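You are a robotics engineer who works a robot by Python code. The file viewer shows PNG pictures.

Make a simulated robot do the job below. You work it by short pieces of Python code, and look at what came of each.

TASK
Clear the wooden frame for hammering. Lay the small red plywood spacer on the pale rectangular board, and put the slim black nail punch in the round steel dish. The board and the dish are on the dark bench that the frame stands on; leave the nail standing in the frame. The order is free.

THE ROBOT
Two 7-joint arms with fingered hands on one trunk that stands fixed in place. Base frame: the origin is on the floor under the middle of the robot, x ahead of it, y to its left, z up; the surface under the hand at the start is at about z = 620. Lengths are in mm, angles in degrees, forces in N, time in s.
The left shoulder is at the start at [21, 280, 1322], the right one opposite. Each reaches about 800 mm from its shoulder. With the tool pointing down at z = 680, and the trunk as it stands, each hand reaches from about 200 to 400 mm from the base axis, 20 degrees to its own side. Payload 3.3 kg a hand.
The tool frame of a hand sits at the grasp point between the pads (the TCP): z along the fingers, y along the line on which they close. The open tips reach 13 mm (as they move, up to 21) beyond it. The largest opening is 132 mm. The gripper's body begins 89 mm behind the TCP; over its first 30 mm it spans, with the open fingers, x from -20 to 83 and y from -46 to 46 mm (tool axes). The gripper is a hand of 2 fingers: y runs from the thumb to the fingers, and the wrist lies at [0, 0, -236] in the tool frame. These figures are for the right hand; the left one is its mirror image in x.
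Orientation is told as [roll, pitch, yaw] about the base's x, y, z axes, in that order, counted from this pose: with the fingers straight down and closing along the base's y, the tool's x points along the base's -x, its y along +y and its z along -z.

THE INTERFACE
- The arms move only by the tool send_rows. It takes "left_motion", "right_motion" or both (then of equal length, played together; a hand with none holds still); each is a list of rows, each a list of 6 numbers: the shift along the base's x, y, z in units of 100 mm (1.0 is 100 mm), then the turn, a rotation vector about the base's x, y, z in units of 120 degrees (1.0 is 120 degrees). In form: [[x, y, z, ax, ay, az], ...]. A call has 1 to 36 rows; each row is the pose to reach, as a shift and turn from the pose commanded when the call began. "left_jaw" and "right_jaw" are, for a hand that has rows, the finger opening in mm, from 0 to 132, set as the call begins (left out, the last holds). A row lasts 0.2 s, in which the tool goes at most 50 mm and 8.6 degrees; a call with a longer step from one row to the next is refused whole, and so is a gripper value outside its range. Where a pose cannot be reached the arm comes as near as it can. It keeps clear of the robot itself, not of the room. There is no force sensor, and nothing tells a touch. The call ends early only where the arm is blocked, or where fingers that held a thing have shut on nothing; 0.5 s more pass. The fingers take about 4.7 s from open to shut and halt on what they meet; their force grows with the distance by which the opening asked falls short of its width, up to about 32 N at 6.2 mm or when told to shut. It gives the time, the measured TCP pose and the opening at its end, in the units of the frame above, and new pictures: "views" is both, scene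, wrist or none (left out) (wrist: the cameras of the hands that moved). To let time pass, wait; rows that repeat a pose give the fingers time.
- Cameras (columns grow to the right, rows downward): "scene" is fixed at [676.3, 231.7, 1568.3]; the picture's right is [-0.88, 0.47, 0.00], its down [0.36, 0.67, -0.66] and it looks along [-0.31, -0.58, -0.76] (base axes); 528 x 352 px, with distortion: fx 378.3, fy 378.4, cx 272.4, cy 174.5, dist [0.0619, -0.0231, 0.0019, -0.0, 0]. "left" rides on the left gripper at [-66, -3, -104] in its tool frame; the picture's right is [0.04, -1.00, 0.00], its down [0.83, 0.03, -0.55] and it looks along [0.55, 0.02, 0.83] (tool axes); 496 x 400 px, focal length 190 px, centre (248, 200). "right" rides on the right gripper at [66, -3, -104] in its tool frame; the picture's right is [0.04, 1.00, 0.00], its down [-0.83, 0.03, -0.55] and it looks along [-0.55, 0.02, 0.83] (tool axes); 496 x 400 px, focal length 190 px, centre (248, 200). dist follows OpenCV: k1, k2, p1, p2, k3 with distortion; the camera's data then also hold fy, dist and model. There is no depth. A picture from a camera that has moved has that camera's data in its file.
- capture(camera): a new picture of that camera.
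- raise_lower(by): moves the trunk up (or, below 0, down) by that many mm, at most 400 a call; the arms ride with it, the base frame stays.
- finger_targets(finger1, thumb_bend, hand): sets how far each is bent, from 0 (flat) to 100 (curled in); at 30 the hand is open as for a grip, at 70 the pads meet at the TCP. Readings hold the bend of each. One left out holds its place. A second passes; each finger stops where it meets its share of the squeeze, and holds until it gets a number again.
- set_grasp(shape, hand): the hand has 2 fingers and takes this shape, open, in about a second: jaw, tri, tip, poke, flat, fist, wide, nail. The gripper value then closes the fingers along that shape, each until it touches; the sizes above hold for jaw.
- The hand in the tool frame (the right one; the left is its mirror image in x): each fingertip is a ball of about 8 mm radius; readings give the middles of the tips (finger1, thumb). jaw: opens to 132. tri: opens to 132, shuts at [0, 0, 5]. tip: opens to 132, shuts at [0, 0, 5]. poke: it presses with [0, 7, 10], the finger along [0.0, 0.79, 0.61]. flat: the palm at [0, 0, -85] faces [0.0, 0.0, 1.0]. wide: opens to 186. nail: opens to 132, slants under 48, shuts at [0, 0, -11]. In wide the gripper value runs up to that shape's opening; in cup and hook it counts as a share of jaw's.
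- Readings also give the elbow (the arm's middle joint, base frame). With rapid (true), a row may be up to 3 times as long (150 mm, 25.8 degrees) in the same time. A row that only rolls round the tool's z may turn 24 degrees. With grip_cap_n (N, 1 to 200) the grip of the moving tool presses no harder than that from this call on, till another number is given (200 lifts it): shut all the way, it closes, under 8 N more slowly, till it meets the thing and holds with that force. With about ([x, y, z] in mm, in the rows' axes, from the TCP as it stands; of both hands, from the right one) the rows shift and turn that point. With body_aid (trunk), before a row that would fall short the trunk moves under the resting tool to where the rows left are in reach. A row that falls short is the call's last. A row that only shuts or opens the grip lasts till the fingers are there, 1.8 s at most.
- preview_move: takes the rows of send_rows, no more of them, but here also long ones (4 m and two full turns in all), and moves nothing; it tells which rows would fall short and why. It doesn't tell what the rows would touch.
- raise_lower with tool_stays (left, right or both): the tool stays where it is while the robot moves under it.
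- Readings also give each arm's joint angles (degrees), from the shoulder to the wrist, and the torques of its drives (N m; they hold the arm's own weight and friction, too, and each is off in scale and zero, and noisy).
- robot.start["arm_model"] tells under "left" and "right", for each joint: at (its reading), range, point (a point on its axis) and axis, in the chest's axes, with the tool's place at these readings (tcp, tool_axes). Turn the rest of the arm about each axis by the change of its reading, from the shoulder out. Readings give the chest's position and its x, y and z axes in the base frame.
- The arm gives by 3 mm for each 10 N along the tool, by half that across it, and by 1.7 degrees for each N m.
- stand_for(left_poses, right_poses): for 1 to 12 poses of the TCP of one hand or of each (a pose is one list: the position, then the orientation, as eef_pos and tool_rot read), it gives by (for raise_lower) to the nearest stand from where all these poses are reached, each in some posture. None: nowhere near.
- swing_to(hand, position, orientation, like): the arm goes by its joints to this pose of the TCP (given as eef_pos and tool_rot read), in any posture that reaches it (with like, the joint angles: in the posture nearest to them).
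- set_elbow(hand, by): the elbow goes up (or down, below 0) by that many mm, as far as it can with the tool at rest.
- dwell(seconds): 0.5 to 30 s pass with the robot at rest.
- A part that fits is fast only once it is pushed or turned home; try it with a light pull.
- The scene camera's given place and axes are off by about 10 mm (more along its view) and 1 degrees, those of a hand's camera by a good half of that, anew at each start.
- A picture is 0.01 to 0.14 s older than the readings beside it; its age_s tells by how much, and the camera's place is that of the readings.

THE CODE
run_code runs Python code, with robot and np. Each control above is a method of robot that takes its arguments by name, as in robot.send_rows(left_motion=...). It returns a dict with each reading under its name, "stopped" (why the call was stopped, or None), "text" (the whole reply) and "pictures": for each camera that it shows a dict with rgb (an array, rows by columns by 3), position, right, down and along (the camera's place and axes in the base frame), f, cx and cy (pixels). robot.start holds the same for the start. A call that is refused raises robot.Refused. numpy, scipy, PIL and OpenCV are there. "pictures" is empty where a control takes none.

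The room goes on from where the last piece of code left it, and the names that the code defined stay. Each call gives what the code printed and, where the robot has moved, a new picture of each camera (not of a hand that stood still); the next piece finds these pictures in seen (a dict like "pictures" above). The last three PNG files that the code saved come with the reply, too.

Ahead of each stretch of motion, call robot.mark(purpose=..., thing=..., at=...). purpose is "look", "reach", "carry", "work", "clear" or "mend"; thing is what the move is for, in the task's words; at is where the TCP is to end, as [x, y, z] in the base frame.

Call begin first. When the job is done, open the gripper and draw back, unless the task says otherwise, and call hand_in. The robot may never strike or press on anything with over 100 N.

Request:
begin()

```text
The code runs in /workdir/runs/start0.
time: 0.0
left_eef_pos: [347.2, -12.0, 1238.7]
left_tool_rot: [0.1, 0.0, -0.1]
left_width: 131.9
left_shape: jaw
left_bend: [30.0, 30.0]
left_fingertips: [[-0.1, 73.4, 4.6], [0.2, -74.9, 5.4]]
left_joint angles: [154.3, -18.5, -136.3, 81.7, -14.2, 66.5, -56.6]
left_joint torques: [9.39, 7.41, 0.74, -5.21, -0.06, 0.06, -0.08]
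left_elbow: [160.3, 168.9, 1555.1]
right_eef_pos: [400.7, -416.3, 1142.2]
right_tool_rot: [0.1, 0.1, 0.0]
right_width: 132.2
right_shape: jaw
right_bend: [30.0, 30.0]
right_fingertips: [[0.1, 74.0, 4.3], [0.3, -73.5, 4.8]]
right_joint angles: [125.4, -11.2, 115.2, 93.2, 70.4, 33.2, 99.8]
right_joint torques: [18.37, -1.89, -5.35, -1.93, 0.09, 0.04, 0.01]
right_elbow: [268.3, -249.1, 1479.0]
trunk travel left (down, up): [-603.0, 157.0]
chest position: [6.2, -3.3, 1321.4]
chest axes: [[1.0, 0.0, -0.0082], [0.0, 1.0, 0.0015], [0.0082, -0.0015, 1.0]]
at 0 s; pictures: scene, right, left
```

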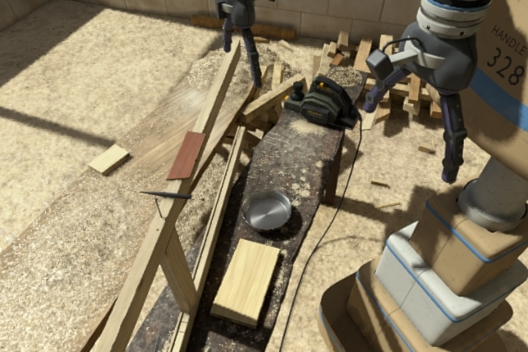

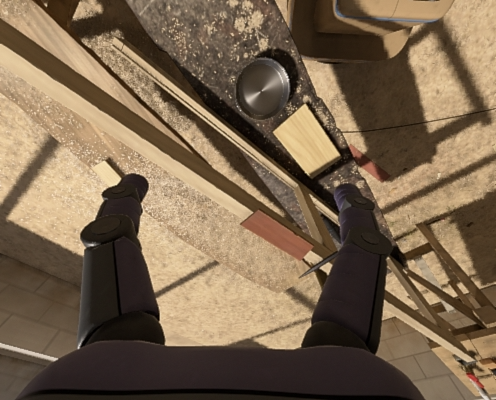

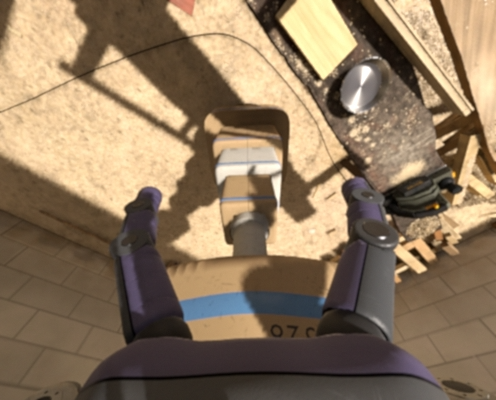

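```python
import numpy as np, cv2
from PIL import Image
P0 = robot.start["pictures"]
for k,v in P0.items():
    print(k, {a:(b if a!='rgb' else b.shape) for a,b in v.items()})
print(robot.start.keys())
print(robot.start["arm_model"])
def crop(p, x0,y0,x1,y1, s, name):
    im = p['rgb'] if isinstance(p,dict) else p
    c = np.array(im[y0:y1,x0:x1]).astype(np.uint8)
    c = cv2.resize(c,None,fx=s,fy=s,interpolation=cv2.INTER_CUBIC)
    Image.fromarray(c).save(name)
crop(P0['scene'],0,0,528,352,3,'a.png')
crop(P0['right'],0,0,496,400,3,'b.png')
crop(P0['left'],0,0,496,400,3,'c.png')
```

```text
scene {'position': array([ 676.3,  231.7, 1568.3]), 'right': array([-0.8813,  0.4726,  0.    ]), 'down': array([ 0.3568,  0.6654, -0.6557]), 'along': array([-0.3099, -0.5779, -0.755 ]), 'f': 378.3, 'cx': 272.4, 'cy': 174.5, 'fy': 378.4, 'dist': array([ 0.0619, -0.0231,  0.0019, -0.    ,  0.    ]), 'model': 'radial', 'age_s': 0.072, 'rgb': (352, 528, 3)}
right {'position': array([ 331.9, -421. , 1245.7]), 'right': array([-0.0419,  0.9992,  0.002 ]), 'down': array([0.8325, 0.0337, 0.553 ]), 'along': array([ 0.5525,  0.0249, -0.8332]), 'f': 189.7, 'cx': 248.0, 'cy': 200.0, 'age_s': 0.033, 'rgb': (400, 496, 3)}
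left {'position': array([ 412.4,  -15. , 1343.3]), 'right': array([-3.850e-02, -9.993e-01, -2.000e-04]), 'down': array([-0.8326,  0.0319,  0.553 ]), 'along': array([-0.5525,  0.0214, -0.8333]), 'f': 189.7, 'cx': 248.0, 'cy': 200.0, 'age_s': 0.051, 'rgb': (400, 496, 3)}
dict_keys(['stopped', 'text', 'time', 'left_eef_pos', 'left_tool_rot', 'left_width', 'left_shape', 'left_bend', 'left_fingertips', 'left_joint angles', 'left_joint torques', 'left_elbow', 'right_eef_pos', 'right_tool_rot', 'right_width', 'right_shape', 'right_bend', 'right_fingertips', 'right_joint angles', 'right_joint torques', 'right_elbow', 'trunk travel left (down, up)', 'chest position', 'chest axes', 'pictures', 'arm_model'])
{'left': {'at': [154.28, -18.53, -136.29, 81.69, -14.22, 66.47, -56.61], 'range': [[-66.0, 170.0], [-23.0, 147.0], [-147.0, 147.0], [2.0, 144.0], [-84.0, 84.0], [-115.0, 115.0], [-172.0, 172.0]], 'point': [[15.4, 216.1, 0.6], [15.4, 282.2, 0.5], [51.0, 254.5, 75.3], [150.1, 171.4, 235.5], [280.2, 27.7, 186.4], [334.7, -8.1, 158.8], [335.3, -8.2, 103.8]], 'axis': [[0.0, -1.0, 0.0015], [-0.9025, 0.0006, 0.4307], [-0.4084, 0.3165, -0.8562], [0.7225, 0.6853, -0.0914], [-0.3235, 0.2183, -0.9207], [0.5503, 0.8349, 0.0046], [-0.0107, 0.0015, 0.9999]], 'slides': [False, False, False, False, False, False, False], 'tcp': [337.2, -8.4, -77.6], 'tool_axes': [[-0.9999, 0.0001, -0.0107], [0.0001, 1.0, -0.0015], [0.0107, -0.0015, -0.9999]]}, 'right': {'at': [125.35, -11.16, 115.2, 93.22, 70.43, 33.15, 99.83], 'range': [[-66.0, 170.0], [-23.0, 147.0], [-147.0, 147.0], [2.0, 144.0], [-84.0, 84.0], [-115.0, 115.0], [-172.0, 172.0]], 'point': [[15.4, -212.2, 1.3], [15.4, -278.3, 1.4], [85.1, -261.3, 51.2], [258.8, -246.8, 160.5], [350.2, -420.5, 121.8], [389.0, -414.0, 62.9], [389.6, -414.1, 7.9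]], 'axis': [[0.0, -1.0, 0.0015], [0.5814, -0.0012, -0.8136], [0.7982, 0.1943, 0.5702], [0.4591, 0.4165, -0.7847], [0.8189, 0.1441, 0.5556], [-0.1708, 0.9853, -0.0038], [0.0109, -0.0019, -0.9999]], 'slides': [False, False, False, False, False, False, False], 'tcp': [391.6, -414.5, -173.4], 'tool_axes': [[-0.9999, -0.0001, -0.0109], [-0.0001, 1.0, -0.002], [0.0109, -0.0019, -0.9999]]}}
at 0 s; pictures: a.png, b.png, c.png
```

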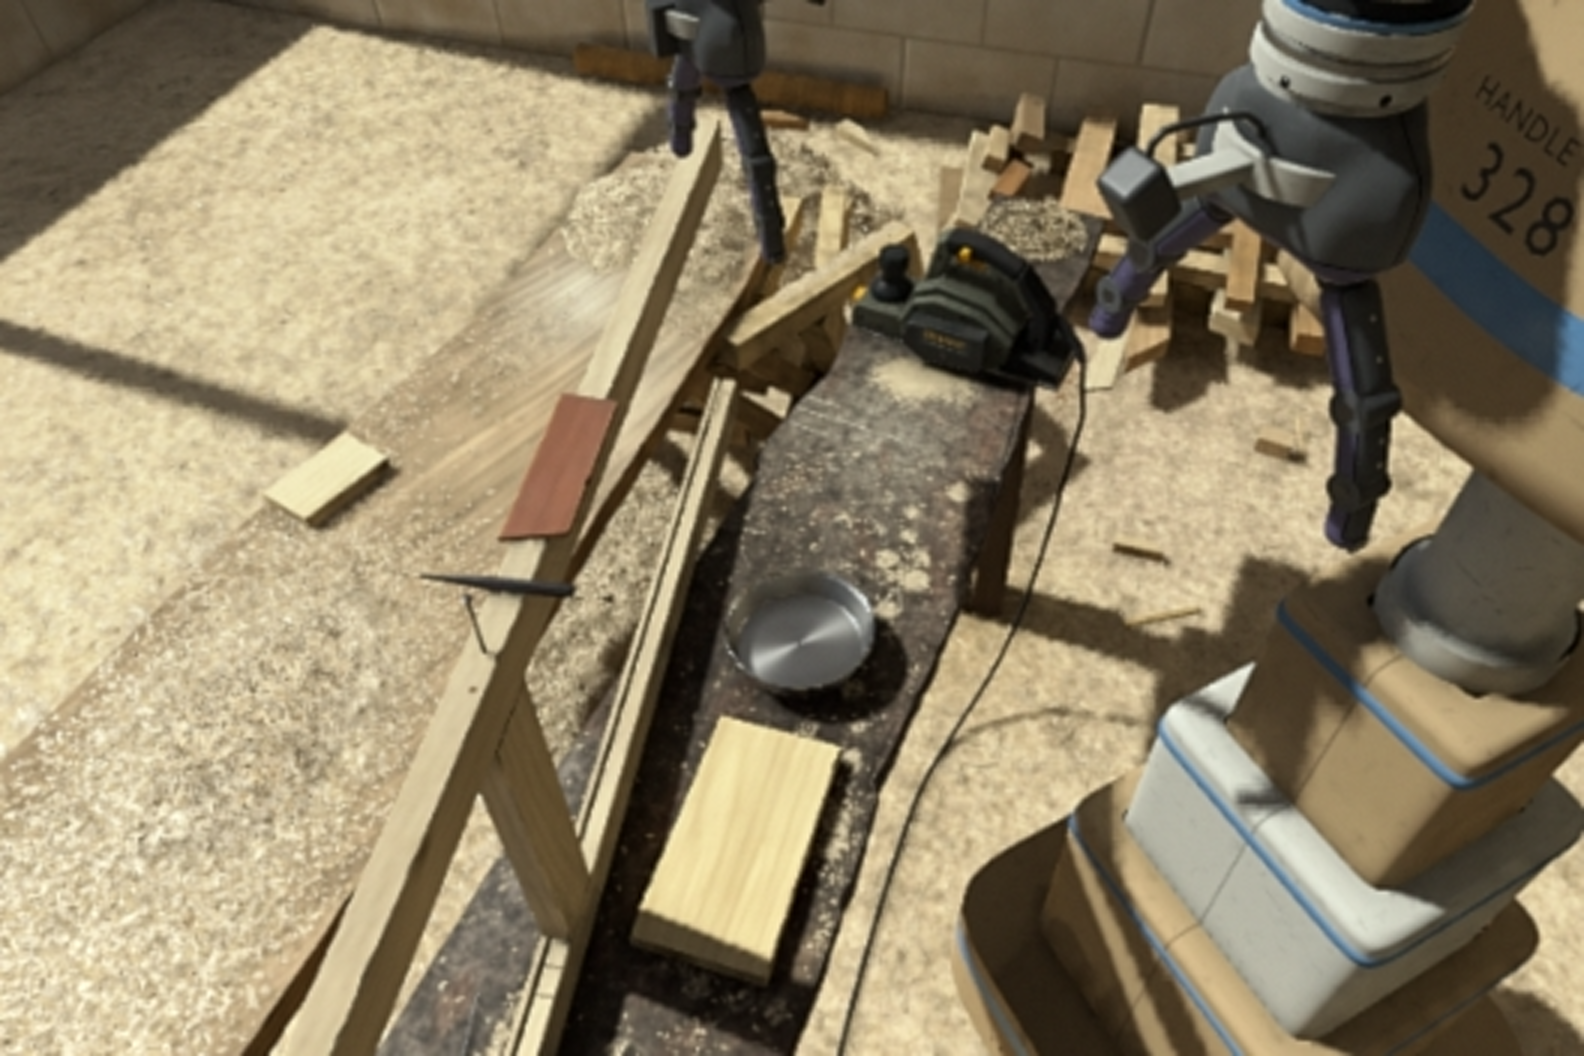

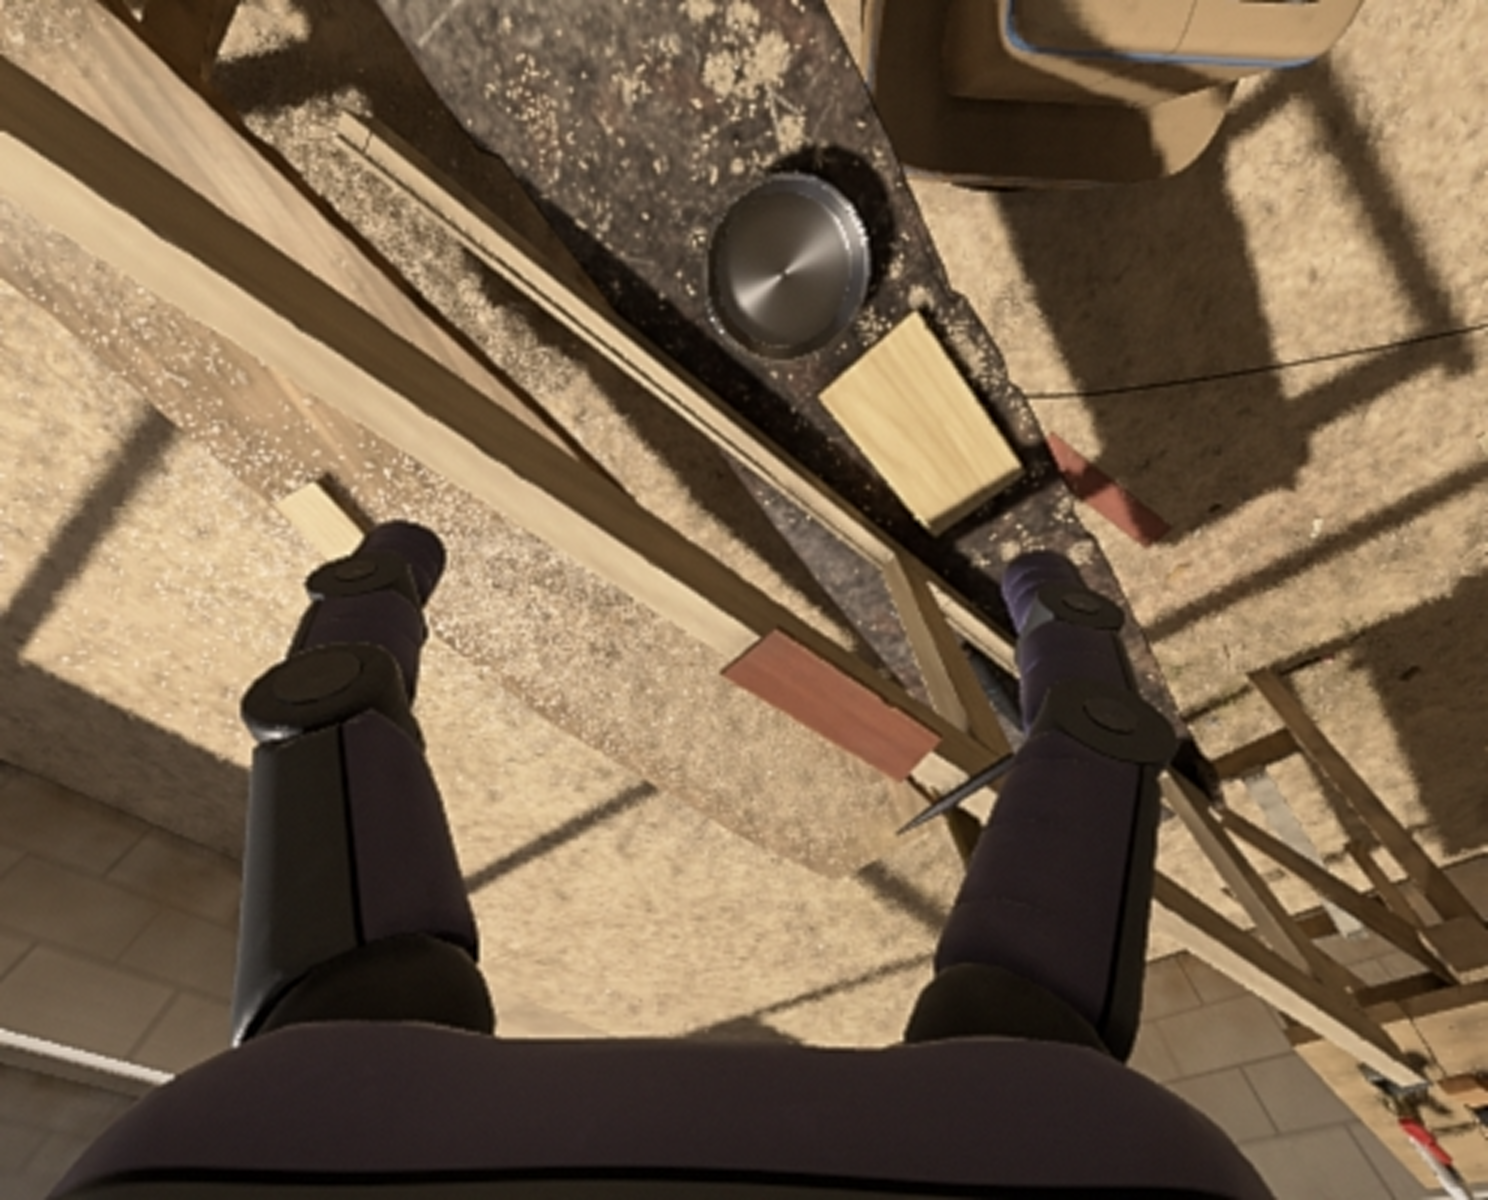

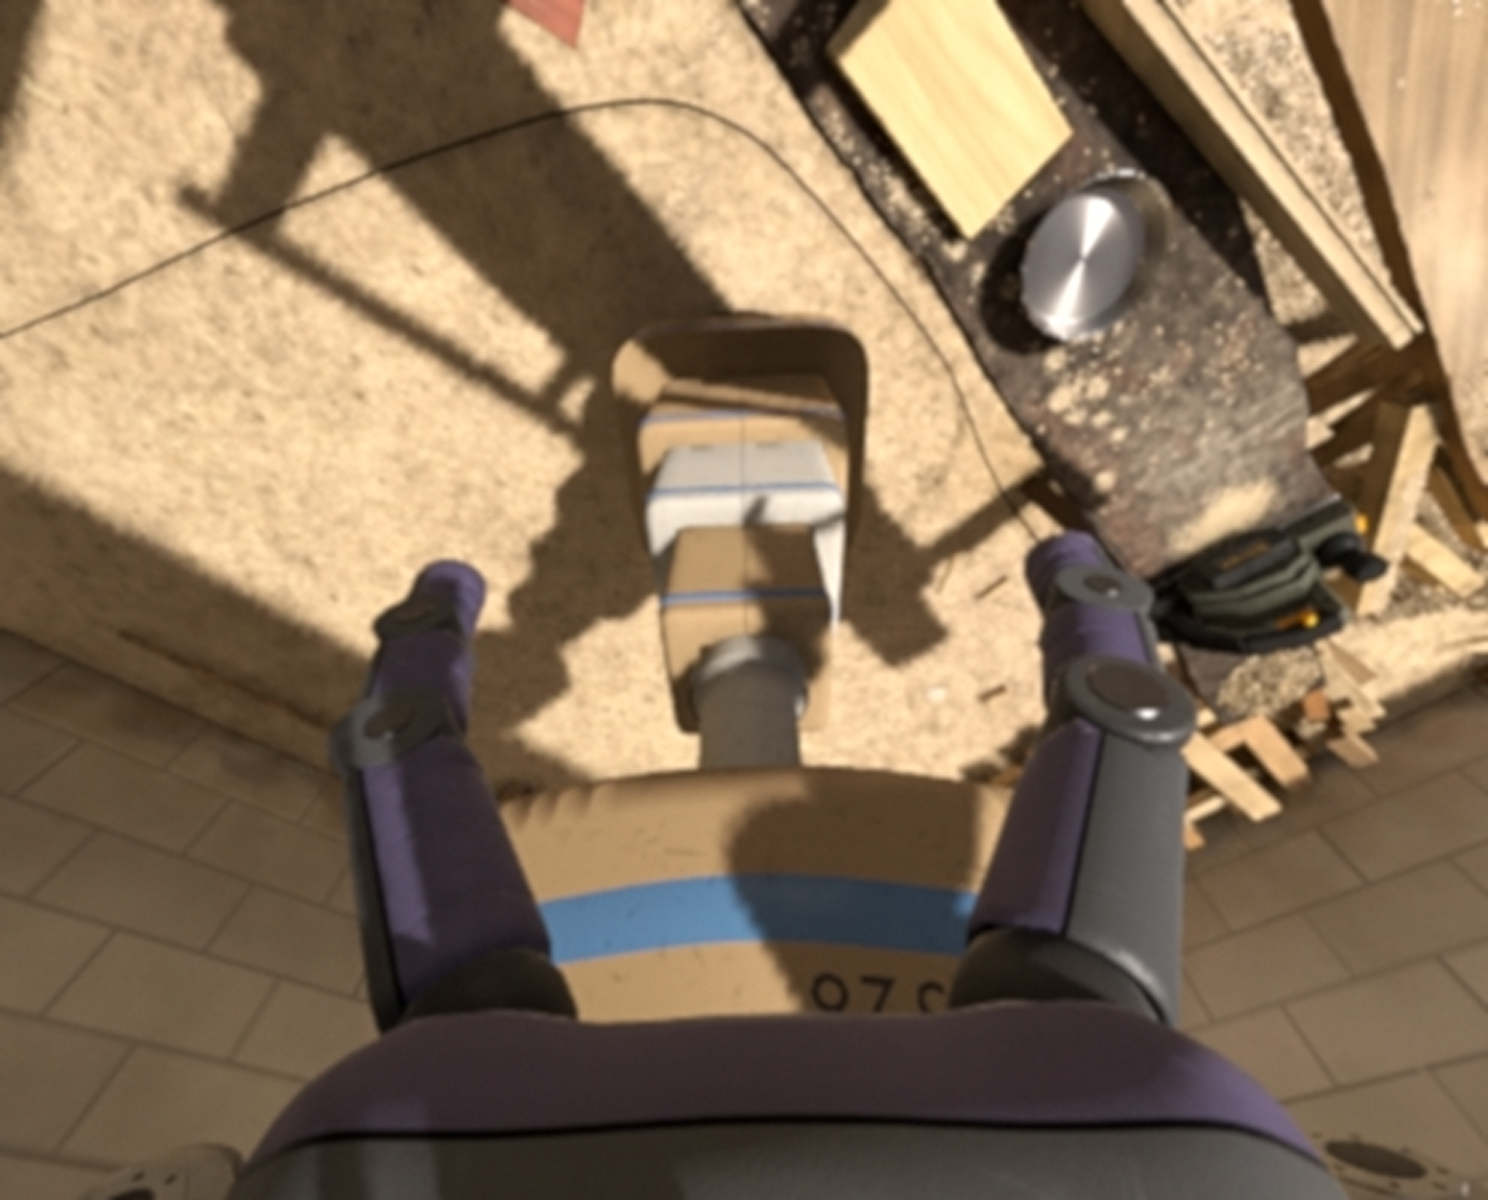

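```python
def cropg(p, x0,y0,x1,y1, s, name, pts=None, step=10):
    im = p['rgb'] if isinstance(p,dict) else p
    c = np.array(im[y0:y1,x0:x1]).astype(np.uint8)
    c = cv2.resize(c,None,fx=s,fy=s,interpolation=cv2.INTER_CUBIC).copy()
    for x in range((x0//step+1)*step,x1,step):
        X=int((x-x0+0.5)*s); cv2.line(c,(X,0),(X,8),(0,255,255),1); cv2.putText(c,str(x),(X-12,20),0,0.4,(0,255,255),1)
    for y in range((y0//step+1)*step,y1,step):
        Y=int((y-y0+0.5)*s); cv2.line(c,(0,Y),(8,Y),(0,255,255),1); cv2.putText(c,str(y),(10,Y+4),0,0.4,(0,255,255),1)
    if pts is not None:
        for q in pts:
            X=int(round((q[0]-x0+0.5)*s));Y=int(round((q[1]-y0+0.5)*s))
            cv2.drawMarker(c,(X,Y),(0,255,0),cv2.MARKER_CROSS,9,1)
    Image.fromarray(c).save(name)
cropg(P0['scene'],125,120,225,240,10,'a.png')
cropg(P0['right'],230,195,350,295,10,'b.png')
cropg(P0['scene'],200,180,310,340,7,'c.png')
```

```text
at 0 s; pictures: a.png, b.png, c.png
```

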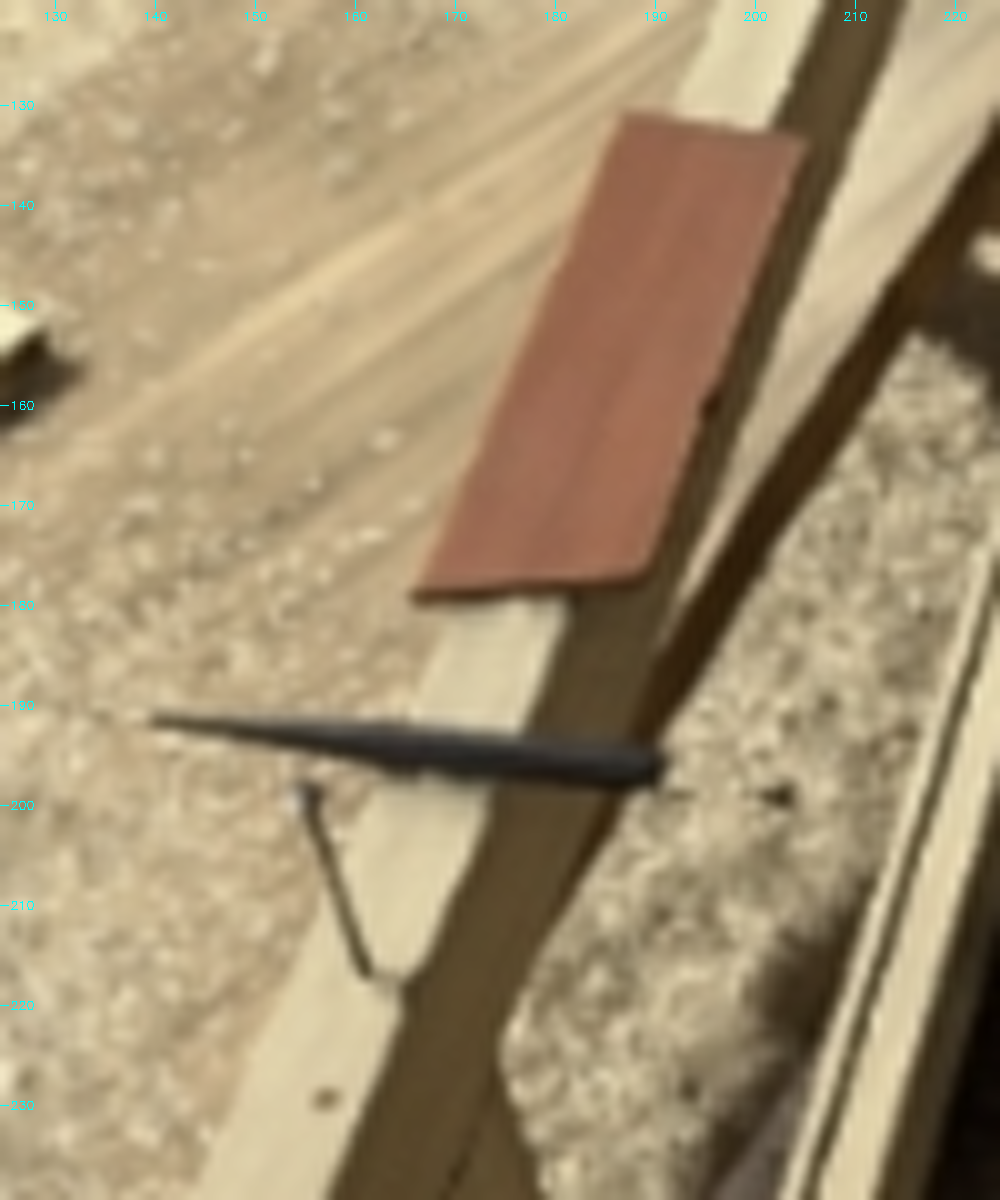

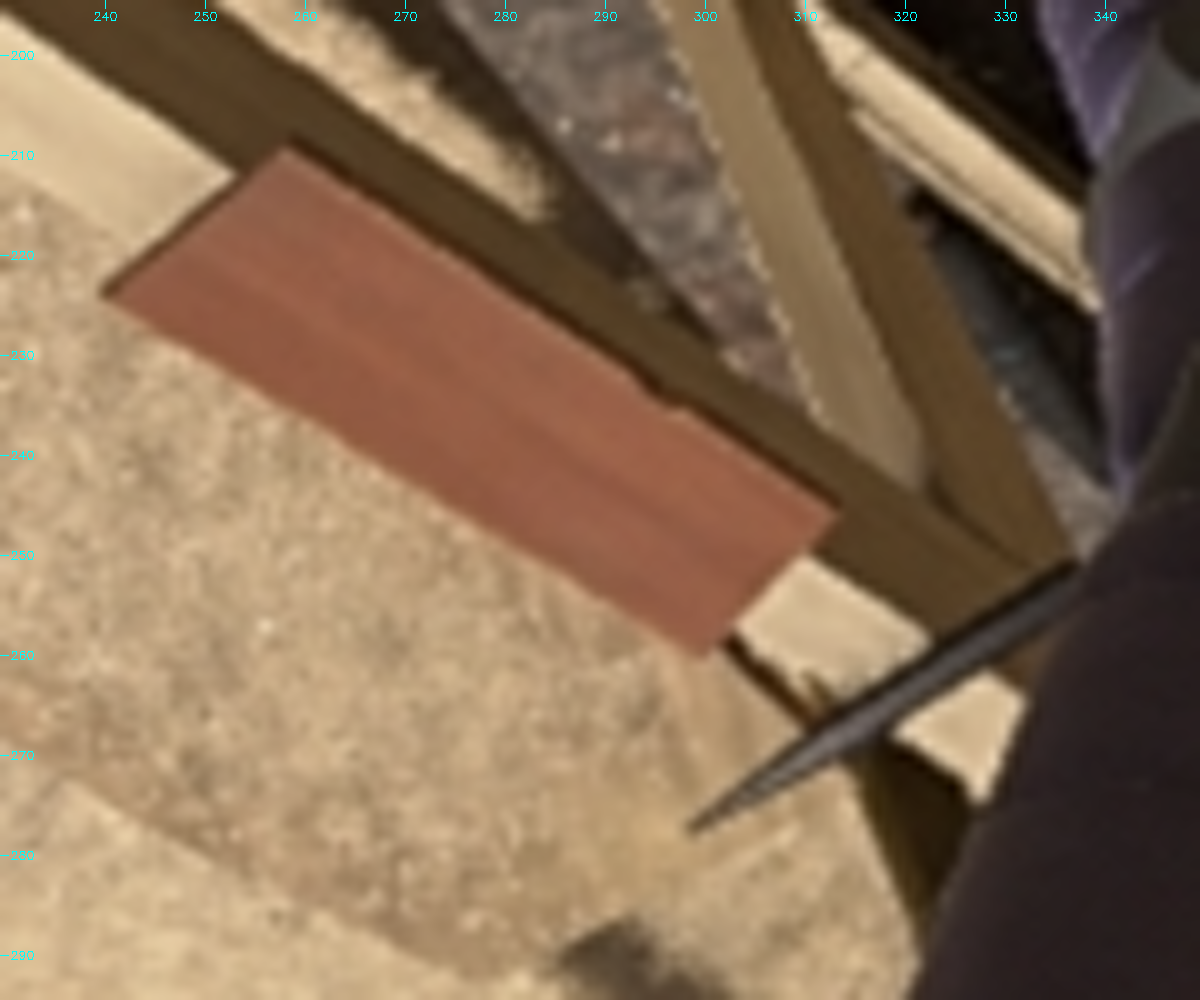

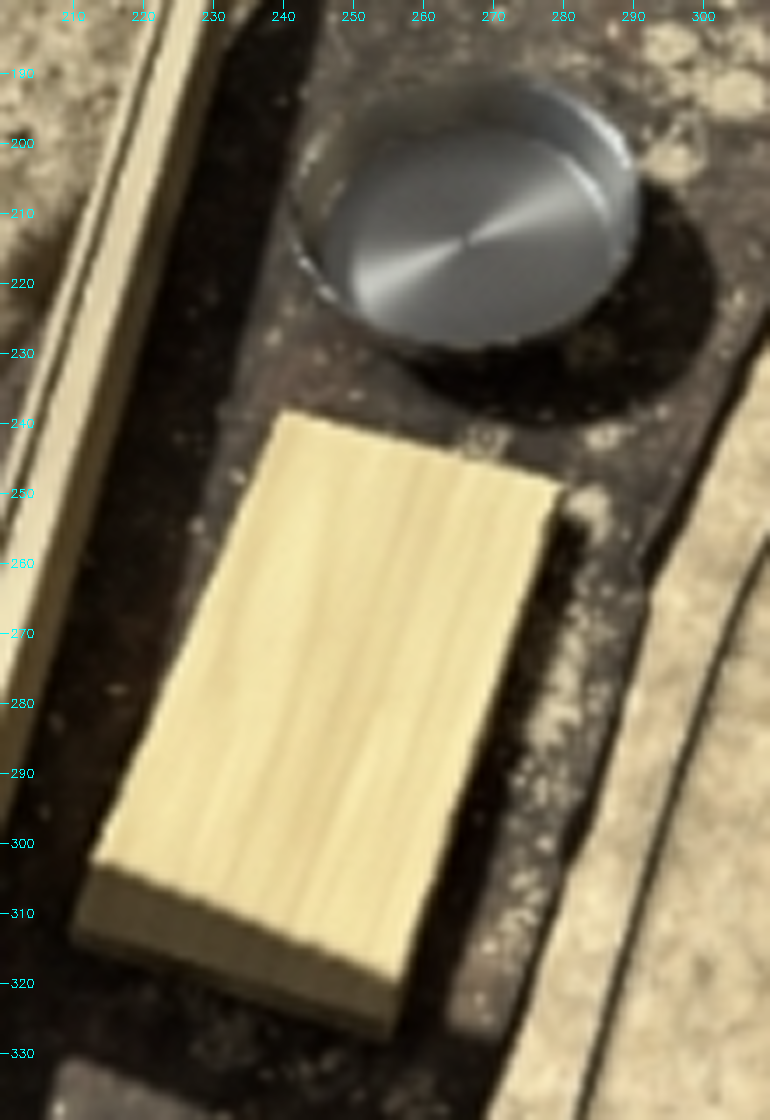

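```python
cropg(P0['right'],225,45,355,190,8,'a.png')
cropg(P0['left'],265,0,405,125,8,'b.png')
def ray(p,uv):
    u,v=uv
    if 'dist' in p and p['dist'] is not None:
        K=np.array([[p['f'],0,p['cx']],[0,p.get('fy',p['f']),p['cy']],[0,0,1]])
        x,y=cv2.undistortPoints(np.array([[[u,v]]],float),K,np.array(p['dist'],float))[0,0]
    else:
        x=(u-p['cx'])/p['f'];y=(v-p['cy'])/p['f']
    d=x*np.array(p['right'])+y*np.array(p['down'])+np.array(p['along'])
    return np.array(p['position'],float),d/np.linalg.norm(d)
def proj(p,X):
    d=np.array(X,float)-p['position']
    x=d@p['right']/(d@p['along']);y=d@p['down']/(d@p['along'])
    if 'dist' in p and p['dist'] is not None:
        k1,k2,p1,p2,k3=p['dist'];r2=x*x+y*y;k=1+k1*r2+k2*r2*r2+k3*r2**3
        x,y=x*k+2*p1*x*y+p2*(r2+2*x*x),y*k+p1*(r2+2*y*y)+2*p2*x*y
    return np.array([p['cx']+p['f']*x,p['cy']+p.get('fy',p['f'])*y])
def tri(obs):
    A=np.zeros((3,3));b=np.zeros(3);R=[ray(p,uv) for p,uv in obs]
    for o,d in R:
        M=np.eye(3)-np.outer(d,d);A+=M;b+=M@o
    X=np.linalg.solve(A,b)
    return X,[round(float(np.linalg.norm(np.cross(X-o,d))),1) for o,d in R]
def onz(p,uv,z):
    o,d=ray(p,uv);return o+d*(z-o[2])/d[2]
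np.set_printoptions(precision=1,suppress=True)
S,R,L=P0['scene'],P0['right'],P0['left']
for n,a,b in [('sp far out',(186.6,130.8),(240.3,224.3)),('sp far in',(205.2,133.7),(258.2,209.2)),('sp near in',(188.8,176.3),(313.4,246.2)),('sp near out',(165.7,178.3),(299.8,260.6)),('tip',(139.3,191.5),(298.3,277.5))]:
    print(n,*tri([(S,a),(R,b)]))
```

```text
sp far out [ 549.2 -422.1  989.6] [4.5, 4.5]
sp far in [ 515.9 -393.3  989. ] [4.0, 4.0]
sp near in [ 592.6 -284.5  996. ] [3.8, 3.8]
sp near out [ 634.4 -302.   995.7] [4.1, 4.1]
tip [ 689.  -294.4  995.6] [4.5, 4.5]
at 0 s; pictures: a.png, b.png
```

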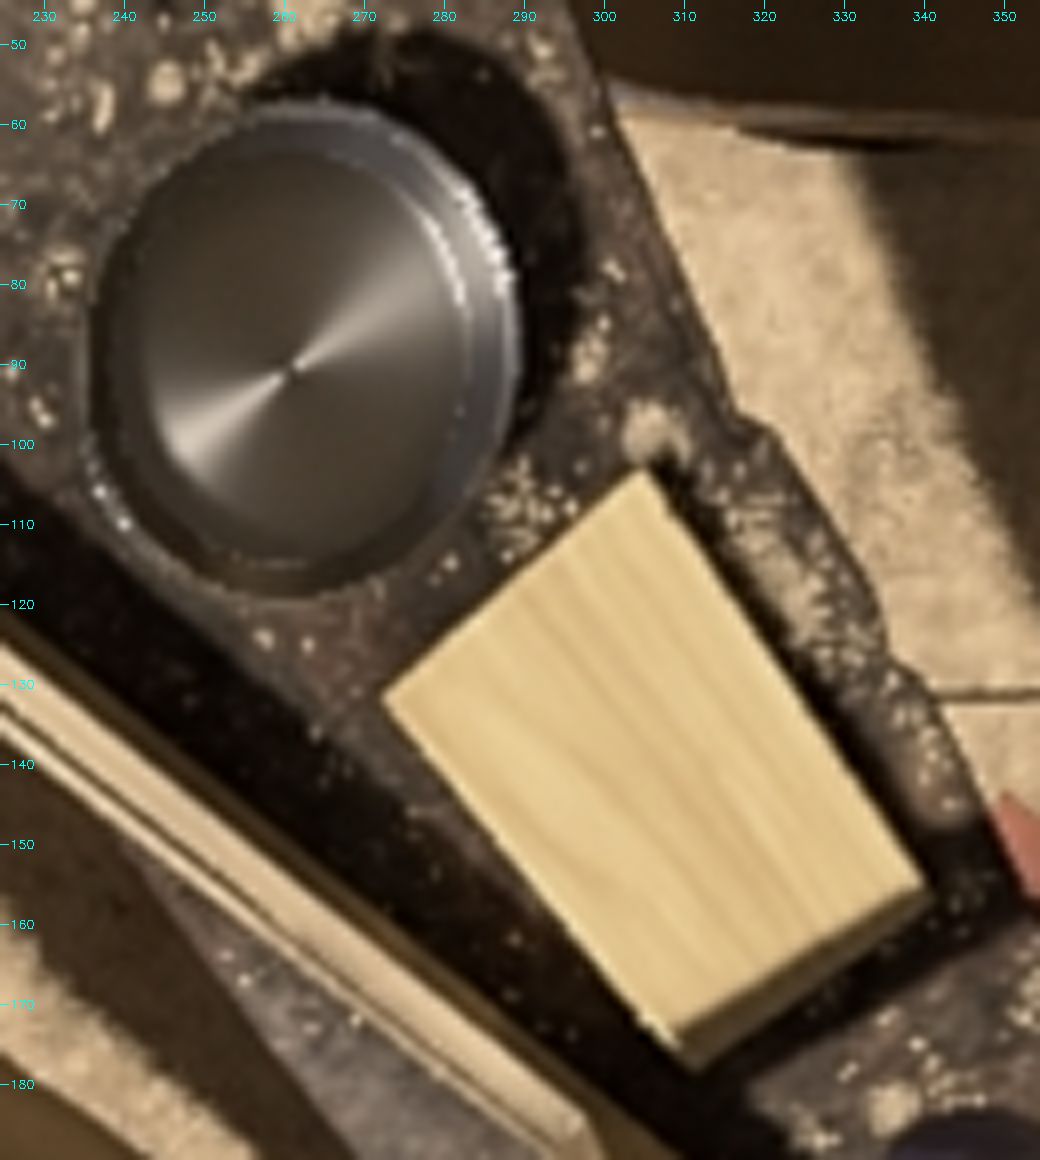

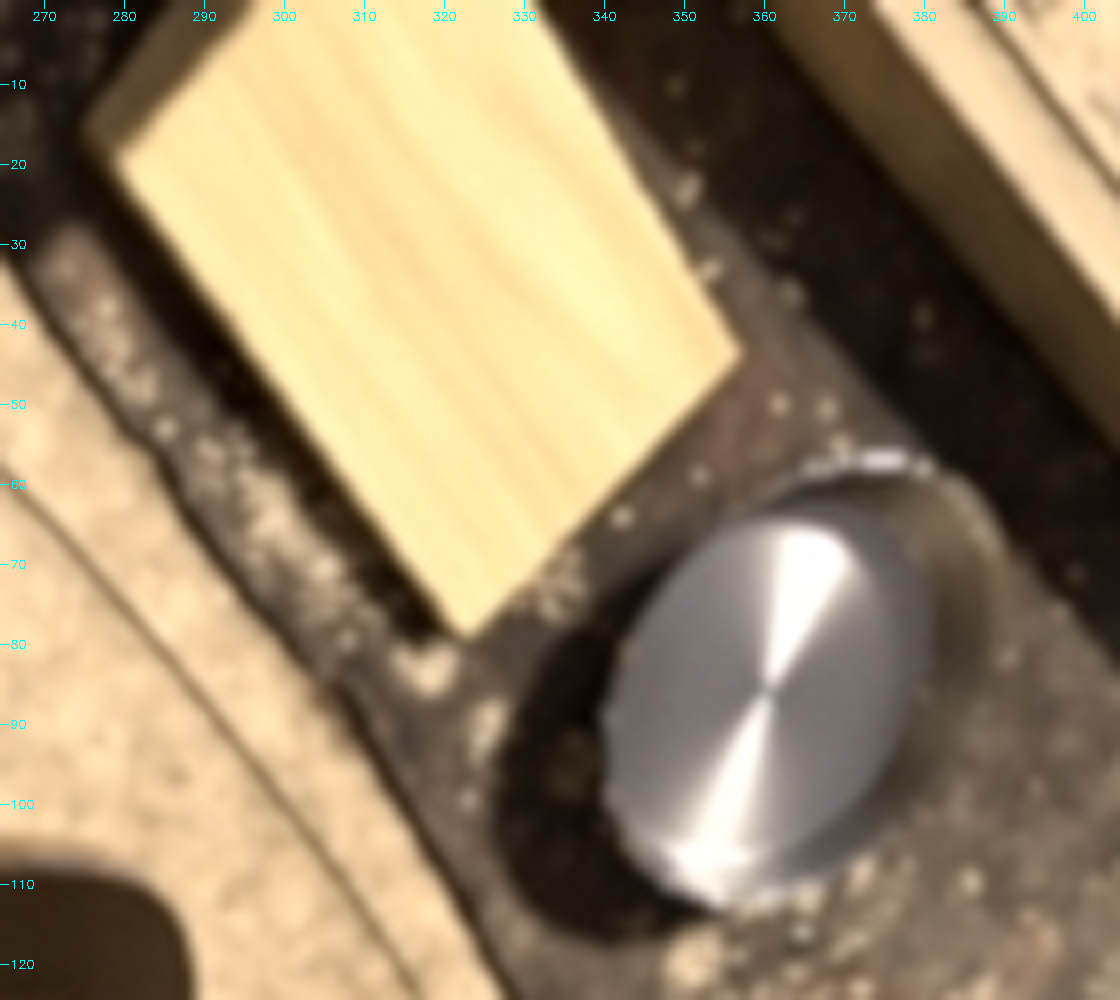

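```python
for n,o in [('dish c',[(S,(266.2,214.0)),(R,(260.9,90.9)),(L,(360.5,85.4))]),
            ('b far out',[(S,(239.7,237.9)),(R,(272.1,131.7)),(L,(357.4,43.6))]),
            ('b far in',[(S,(279.7,249.0)),(R,(305.0,102.7)),(L,(322.6,79.7))]),
            ('b near in',[(S,(256.6,319.7)),(R,(340.0,154.8)),(L,(278.6,19.3))]),
            ('b near out',[(S,(212.2,302.3)),(R,(308.8,175.0))]),
            ('b near in low',[(S,(255.3,328.6)),(R,(341.3,157.3)),(L,(274.3,15.3))]),
            ]:
    print(n,*tri(o), tri(o[:2])[0], tri(o[1:])[0] if len(o)>2 else '')
from scipy.spatial.transform import Rotation as Rot
R0=np.diag([-1.,1,-1])
def toolR(rpy): return Rot.from_euler('xyz',rpy,degrees=True).as_matrix()@R0
st=robot.start
tips={}
for h in ['left','right']:
    Rt=toolR(st[h+'_tool_rot'])
    tips[h]=[np.array(st[h+'_eef_pos'])+Rt@np.array(t) for t in st[h+'_fingertips']]
    print(h,tips[h],[proj(S,t) for t in tips[h]],[proj(P0[h],t) for t in tips[h]])
cropg(S,200,0,300,100,10,'a.png',[proj(S,t) for t in tips['right']])
cropg(S,350,70,480,200,8,'b.png',[proj(S,t) for t in tips['left']])
cropg(R,80,150,400,270,4,'c.png',[proj(R,t) for t in tips['right']],step=20)
```

```text
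dish c [ 370.1 -381.5  602. ] [6.5, 2.2, 8.2] [ 371.4 -379.1  594.6] [ 369.  -380.8  620.7]
b far out [ 480.6 -336.8  612.1] [6.6, 3.4, 8.7] [ 483.7 -333.7  606.8] [ 476.7 -337.1  630.6]
b far in [ 393.8 -248.9  612.3] [6.9, 3.3, 9.5] [ 396.7 -245.   607. ] [ 391.3 -251.1  631.7]
b near in [543.4 -99.  621.2] [5.7, 4.9, 9.1] [547.3 -94.8 619.9] [ 538.  -104.4  638.3]
b near out [ 626.8 -186.1  622.5] [0.7, 0.7] [ 626.8 -186.1  622.5] 
b near in low [554.6 -86.4 610.6] [6.8, 5.9, 10.6] [559.  -81.3 609.1] [548.4 -93.3 630.9]
left [array([ 347.4,   61.4, 1234.2]), array([ 346.9,  -86.9, 1233.2])] [array([449.5, 164.8]), array([371. ,  97.1])] [array([138.9, 194.4]), array([359.6, 187. ])]
right [array([ 400.6, -342.3, 1138. ]), array([ 400.4, -489.8, 1137.3])] [array([257.9,  73.1]), array([227.4,  38.4])] [array([358.6, 200.4]), array([140.3, 192.1])]
at 0 s; pictures: a.png, b.png, c.png
```

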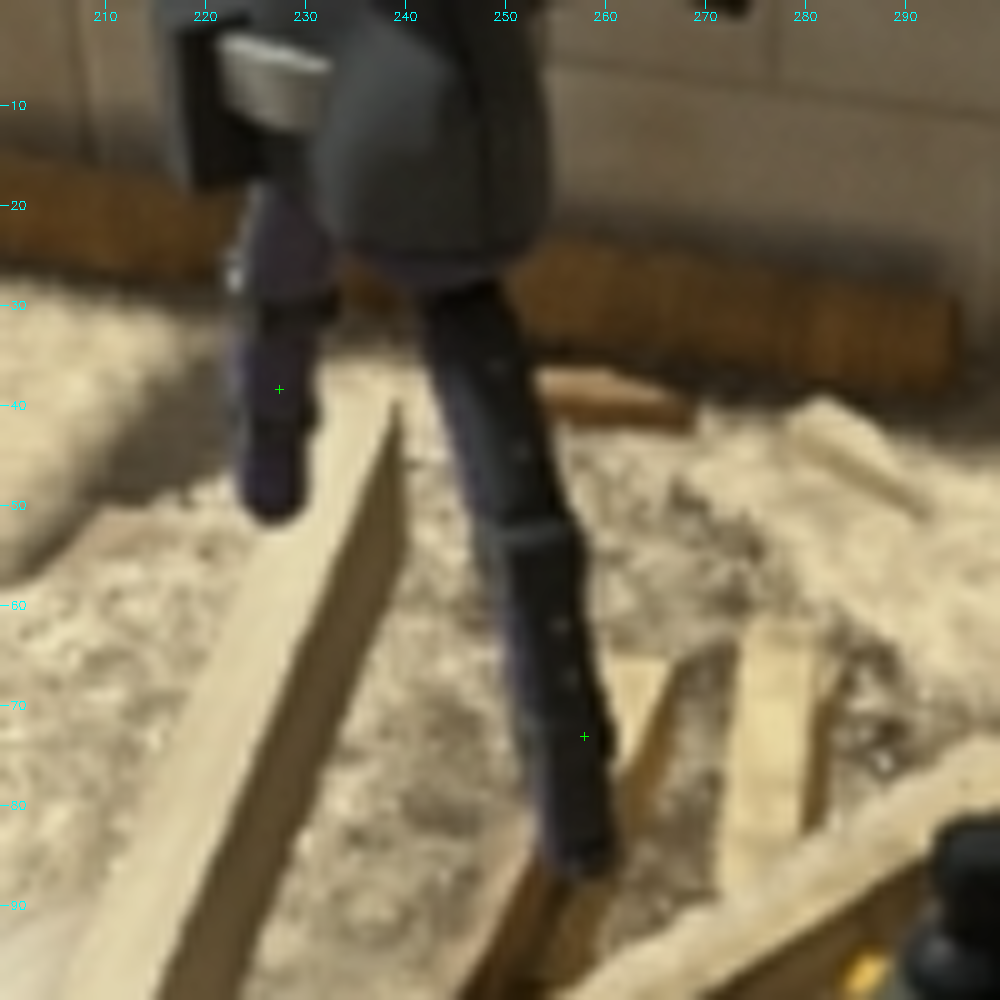

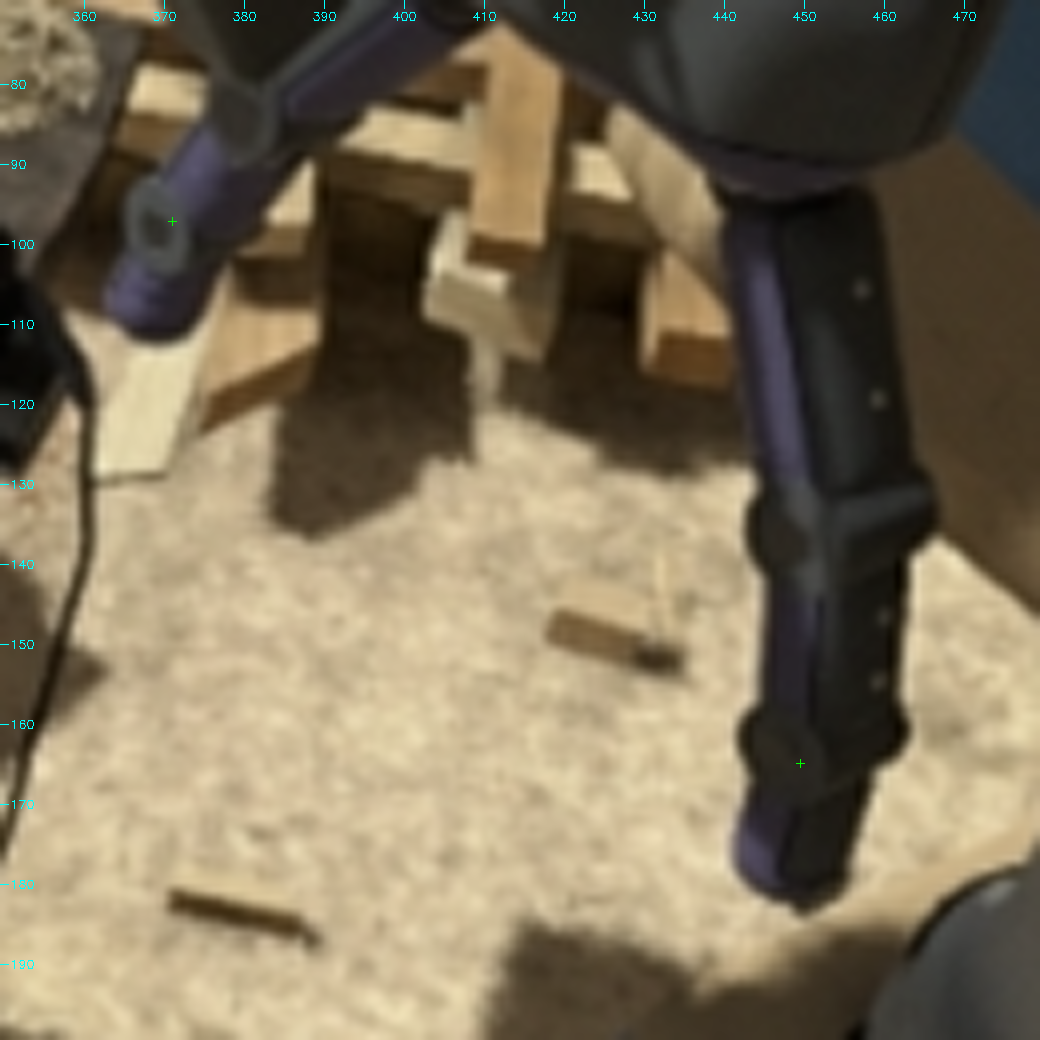

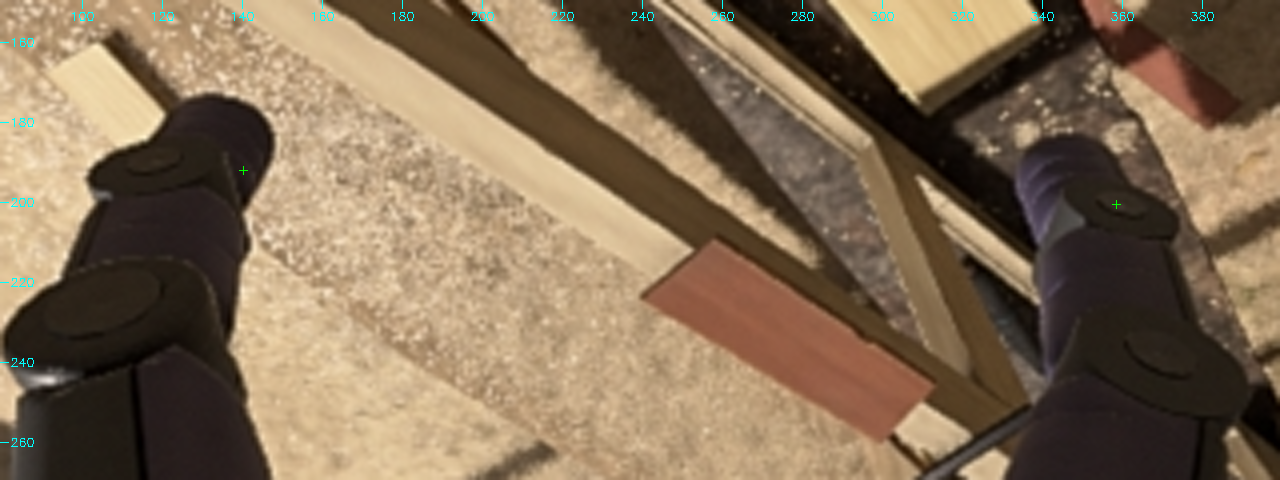

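```python
from scipy.optimize import least_squares
def corr(p,c):
    A=np.array([p['right'],p['down'],p['along']]).T
    q=dict(p); q['position']=p['position']+A@c[:3]
    B=A@Rot.from_rotvec(np.radians(c[3:])).as_matrix()
    q['right'],q['down'],q['along']=B[:,0],B[:,1],B[:,2]
    return q
PICS={'S':('scene',S),'R':('right',R),'L':('left',L)}
OBS={
'sp_fo':[('S',(186.6,130.8)),('R',(240.3,224.3))],
'sp_fi':[('S',(205.2,133.7)),('R',(258.2,209.2))],
'sp_ni':[('S',(188.8,176.3)),('R',(313.4,246.2))],
'sp_no':[('S',(165.7,178.3)),('R',(299.8,260.6))],
'ptip':[('S',(139.3,191.5)),('R',(298.3,277.5))],
'dish':[('S',(266.2,214.0)),('R',(260.9,90.9)),('L',(360.5,85.4))],
'b_fo':[('S',(239.7,237.9)),('R',(272.1,131.7)),('L',(357.4,43.6))],
'b_fi':[('S',(279.7,249.0)),('R',(305.0,102.7)),('L',(322.6,79.7))],
'b_ni':[('S',(256.6,319.7)),('R',(340.0,154.8)),('L',(278.6,19.3))],
'b_no':[('S',(212.2,302.3)),('R',(308.8,175.0))],
'dust1':[('S',(283.7,252.5)),('R',(305.8,98.3)),('L',(317.8,82.8))],
}
KNOWN=[('S',(257.3,83.6),tips['right'][0],1.),('S',(226.7,48.5),tips['right'][1],1.),('S',(448,176),tips['left'][0],1.3),('S',(368.8,106.6),tips['left'][1],1.3),
('R',(346.8,195),tips['right'][0],2.5),('R',(134.2,185),tips['right'][1],2.5),('L',(147.7,198.8),tips['left'][0],2.5),('L',(356,189.2),tips['left'][1],2.5)]
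CI={'scene':0,'right':1,'left':2}
def BA(verbose=True):
    names=list(OBS)
    X0=[tri([(PICS[k][1],uv) for k,uv in OBS[n]])[0] for n in names]
    def res(x):
        C=x[:18].reshape(3,6);X=x[18:].reshape(-1,3);r=[]
        Q={k:corr(p,C[CI[c]]) for k,(c,p) in PICS.items()}
        for n,xx in zip(names,X):
            for k,uv in OBS[n]: r+=list((proj(Q[k],xx)-uv)/0.6)
        for k,uv,xx,s in KNOWN: r+=list((proj(Q[k],xx)-uv)/s)
        r+=list(C[0]/[8,8,14,.8,.8,.8])+list(C[1]/[4,4,5,.5,.5,.5])+list(C[2]/[4,4,5,.5,.5,.5])
        return np.array(r)
    s=least_squares(res,np.r_[np.zeros(18),np.ravel(X0)])
    C=s.x[:18].reshape(3,6);X=dict(zip(names,s.x[18:].reshape(-1,3)))
    if verbose:
        print(np.round(C,2).tolist(),s.cost)
        sd=np.sqrt(np.diag(np.linalg.inv(s.jac.T@s.jac)))[18:].reshape(-1,3)
        for n,d in zip(names,sd): print(n,X[n],d)
        print(s.fun)
    return C,X
C,X=BA()
```

```text
[[2.95, -6.01, 0.05, 0.92, -0.11, 0.1], [5.3, 3.8, -3.0, -0.08, 0.1, -0.18], [-1.88, -1.44, -6.88, 0.13, 0.06, 0.41]] 7.397593651221297
sp_fo [ 540.7 -418.7 1011.9] [1.8 1.8 2.4]
sp_fi [ 508.3 -391.3 1011.7] [1.7 1.6 2.3]
sp_ni [ 583.5 -286.9 1014.4] [1.9 1.9 2.3]
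sp_no [ 624.5 -303.3 1013.9] [2.  2.1 2.5]
ptip [ 678.4 -295.5 1013.1] [2.2 2.3 2.7]
dish [ 371.7 -376.4  640. ] [3.2 3.4 7. ]
b_fo [ 478.1 -333.6  647.6] [3.1 3.2 6.6]
b_fi [ 394.5 -249.   645.9] [3.1 2.8 6.4]
b_ni [ 539.2 -103.9  651.4] [3.3 2.6 6.4]
b_no [ 616.9 -191.7  655.9] [3.5 3.  6.5]
dust1 [ 385.  -243.2  626.3] [3.2 2.9 6.7]
[ 0.3  0.2 -0.2  0.2 -0.1 -0.   0.  -0.1 -0.3 -0.1  0.2 -0.2  0.1  0.
 -0.   0.1 -0.  -0.   0.  -0.  -0.5  0.3  0.2  0.2  0.2  0.7 -0.  -0.
  0.  -0.1 -0.  -0.1  0.1 -0.1 -0.1 -0.1 -0.2 -0.2 -0.1 -0.4 -0.  -0.6
 -0.5 -0.4  0.6  0.1 -0.5  0.7 -0.1  0.5  0.3 -0.   0.6  0.3 -0.3 -0.8
  0.1 -0.3 -0.1 -0.2  0.3  0.7  0.5  0.   0.1  0.4 -0.3 -0.4  0.1  0.1
  0.4 -0.8  0.   1.2 -0.1  0.1  1.3  0.9 -0.6 -0.2  0.2 -0.4 -0.5 -0.4
 -1.4  0.3  0.1  0.8]
at 0 s; pictures: none, as the robot has not moved
```

```python
Sc=corr(S,C[0]);Rc=corr(R,C[1]);Lc=corr(L,C[2])
print('butt',onz(Sc,(190.8,196.7),1013.5),'tip',onz(Sc,(139.3,191.5),1013.5))
for n,uv in [('nail foot',(161.3,217)),('out1',(169.5,180.5)),('in1',(181.5,180)),('out2',(161.5,198.5)),('in2',(174,198.5)),('out3',(144.3,237)),('in3',(157.3,238.5)),('out0',(191.8,130)),('in0',(202,131.5)),('far end',(239,39))]:
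    print(n,onz(Sc,uv,1010))
spc=np.mean([X[k] for k in ['sp_fo','sp_fi','sp_ni','sp_no']],0);print(spc)
for nm,pose in [('sp',[564,-350,1018,0,0,54]),('sp up',[564,-350,1080,0,0,54]),('board',[507,-220,662,0,0,45]),('punch',[630,-265,1015,0,0,-33]),('punch2',[605,-250,1015,0,0,-33]),('dish',[372,-376,650,0,0,-33])]:
    print(nm,robot.stand_for(right_poses=[pose])['text'])
```

```text
butt [ 597.4 -236.8 1013.5] tip [ 678.4 -295.2 1013.5]
nail foot [ 659.6 -220.6 1010. ]
out1 [ 619.5 -298.1 1010. ]
in1 [ 598.5 -288.2 1010. ]
out2 [ 646.6 -261.8 1010. ]
in2 [ 626.1 -250.7 1010. ]
out3 [ 697.6 -193.5 1010. ]
in3 [ 679.  -179.9 1010. ]
out0 [ 529.4 -418.7 1010. ]
in0 [ 511.3 -403.3 1010. ]
far end [ 269.1 -730.3 1010. ]
[ 564.3 -350.  1013. ]
sp by: None
sp up by: None
board by: -400.0
punch by: None
punch2 by: None
dish by: -200.0
at 0 s; pictures: scene
```

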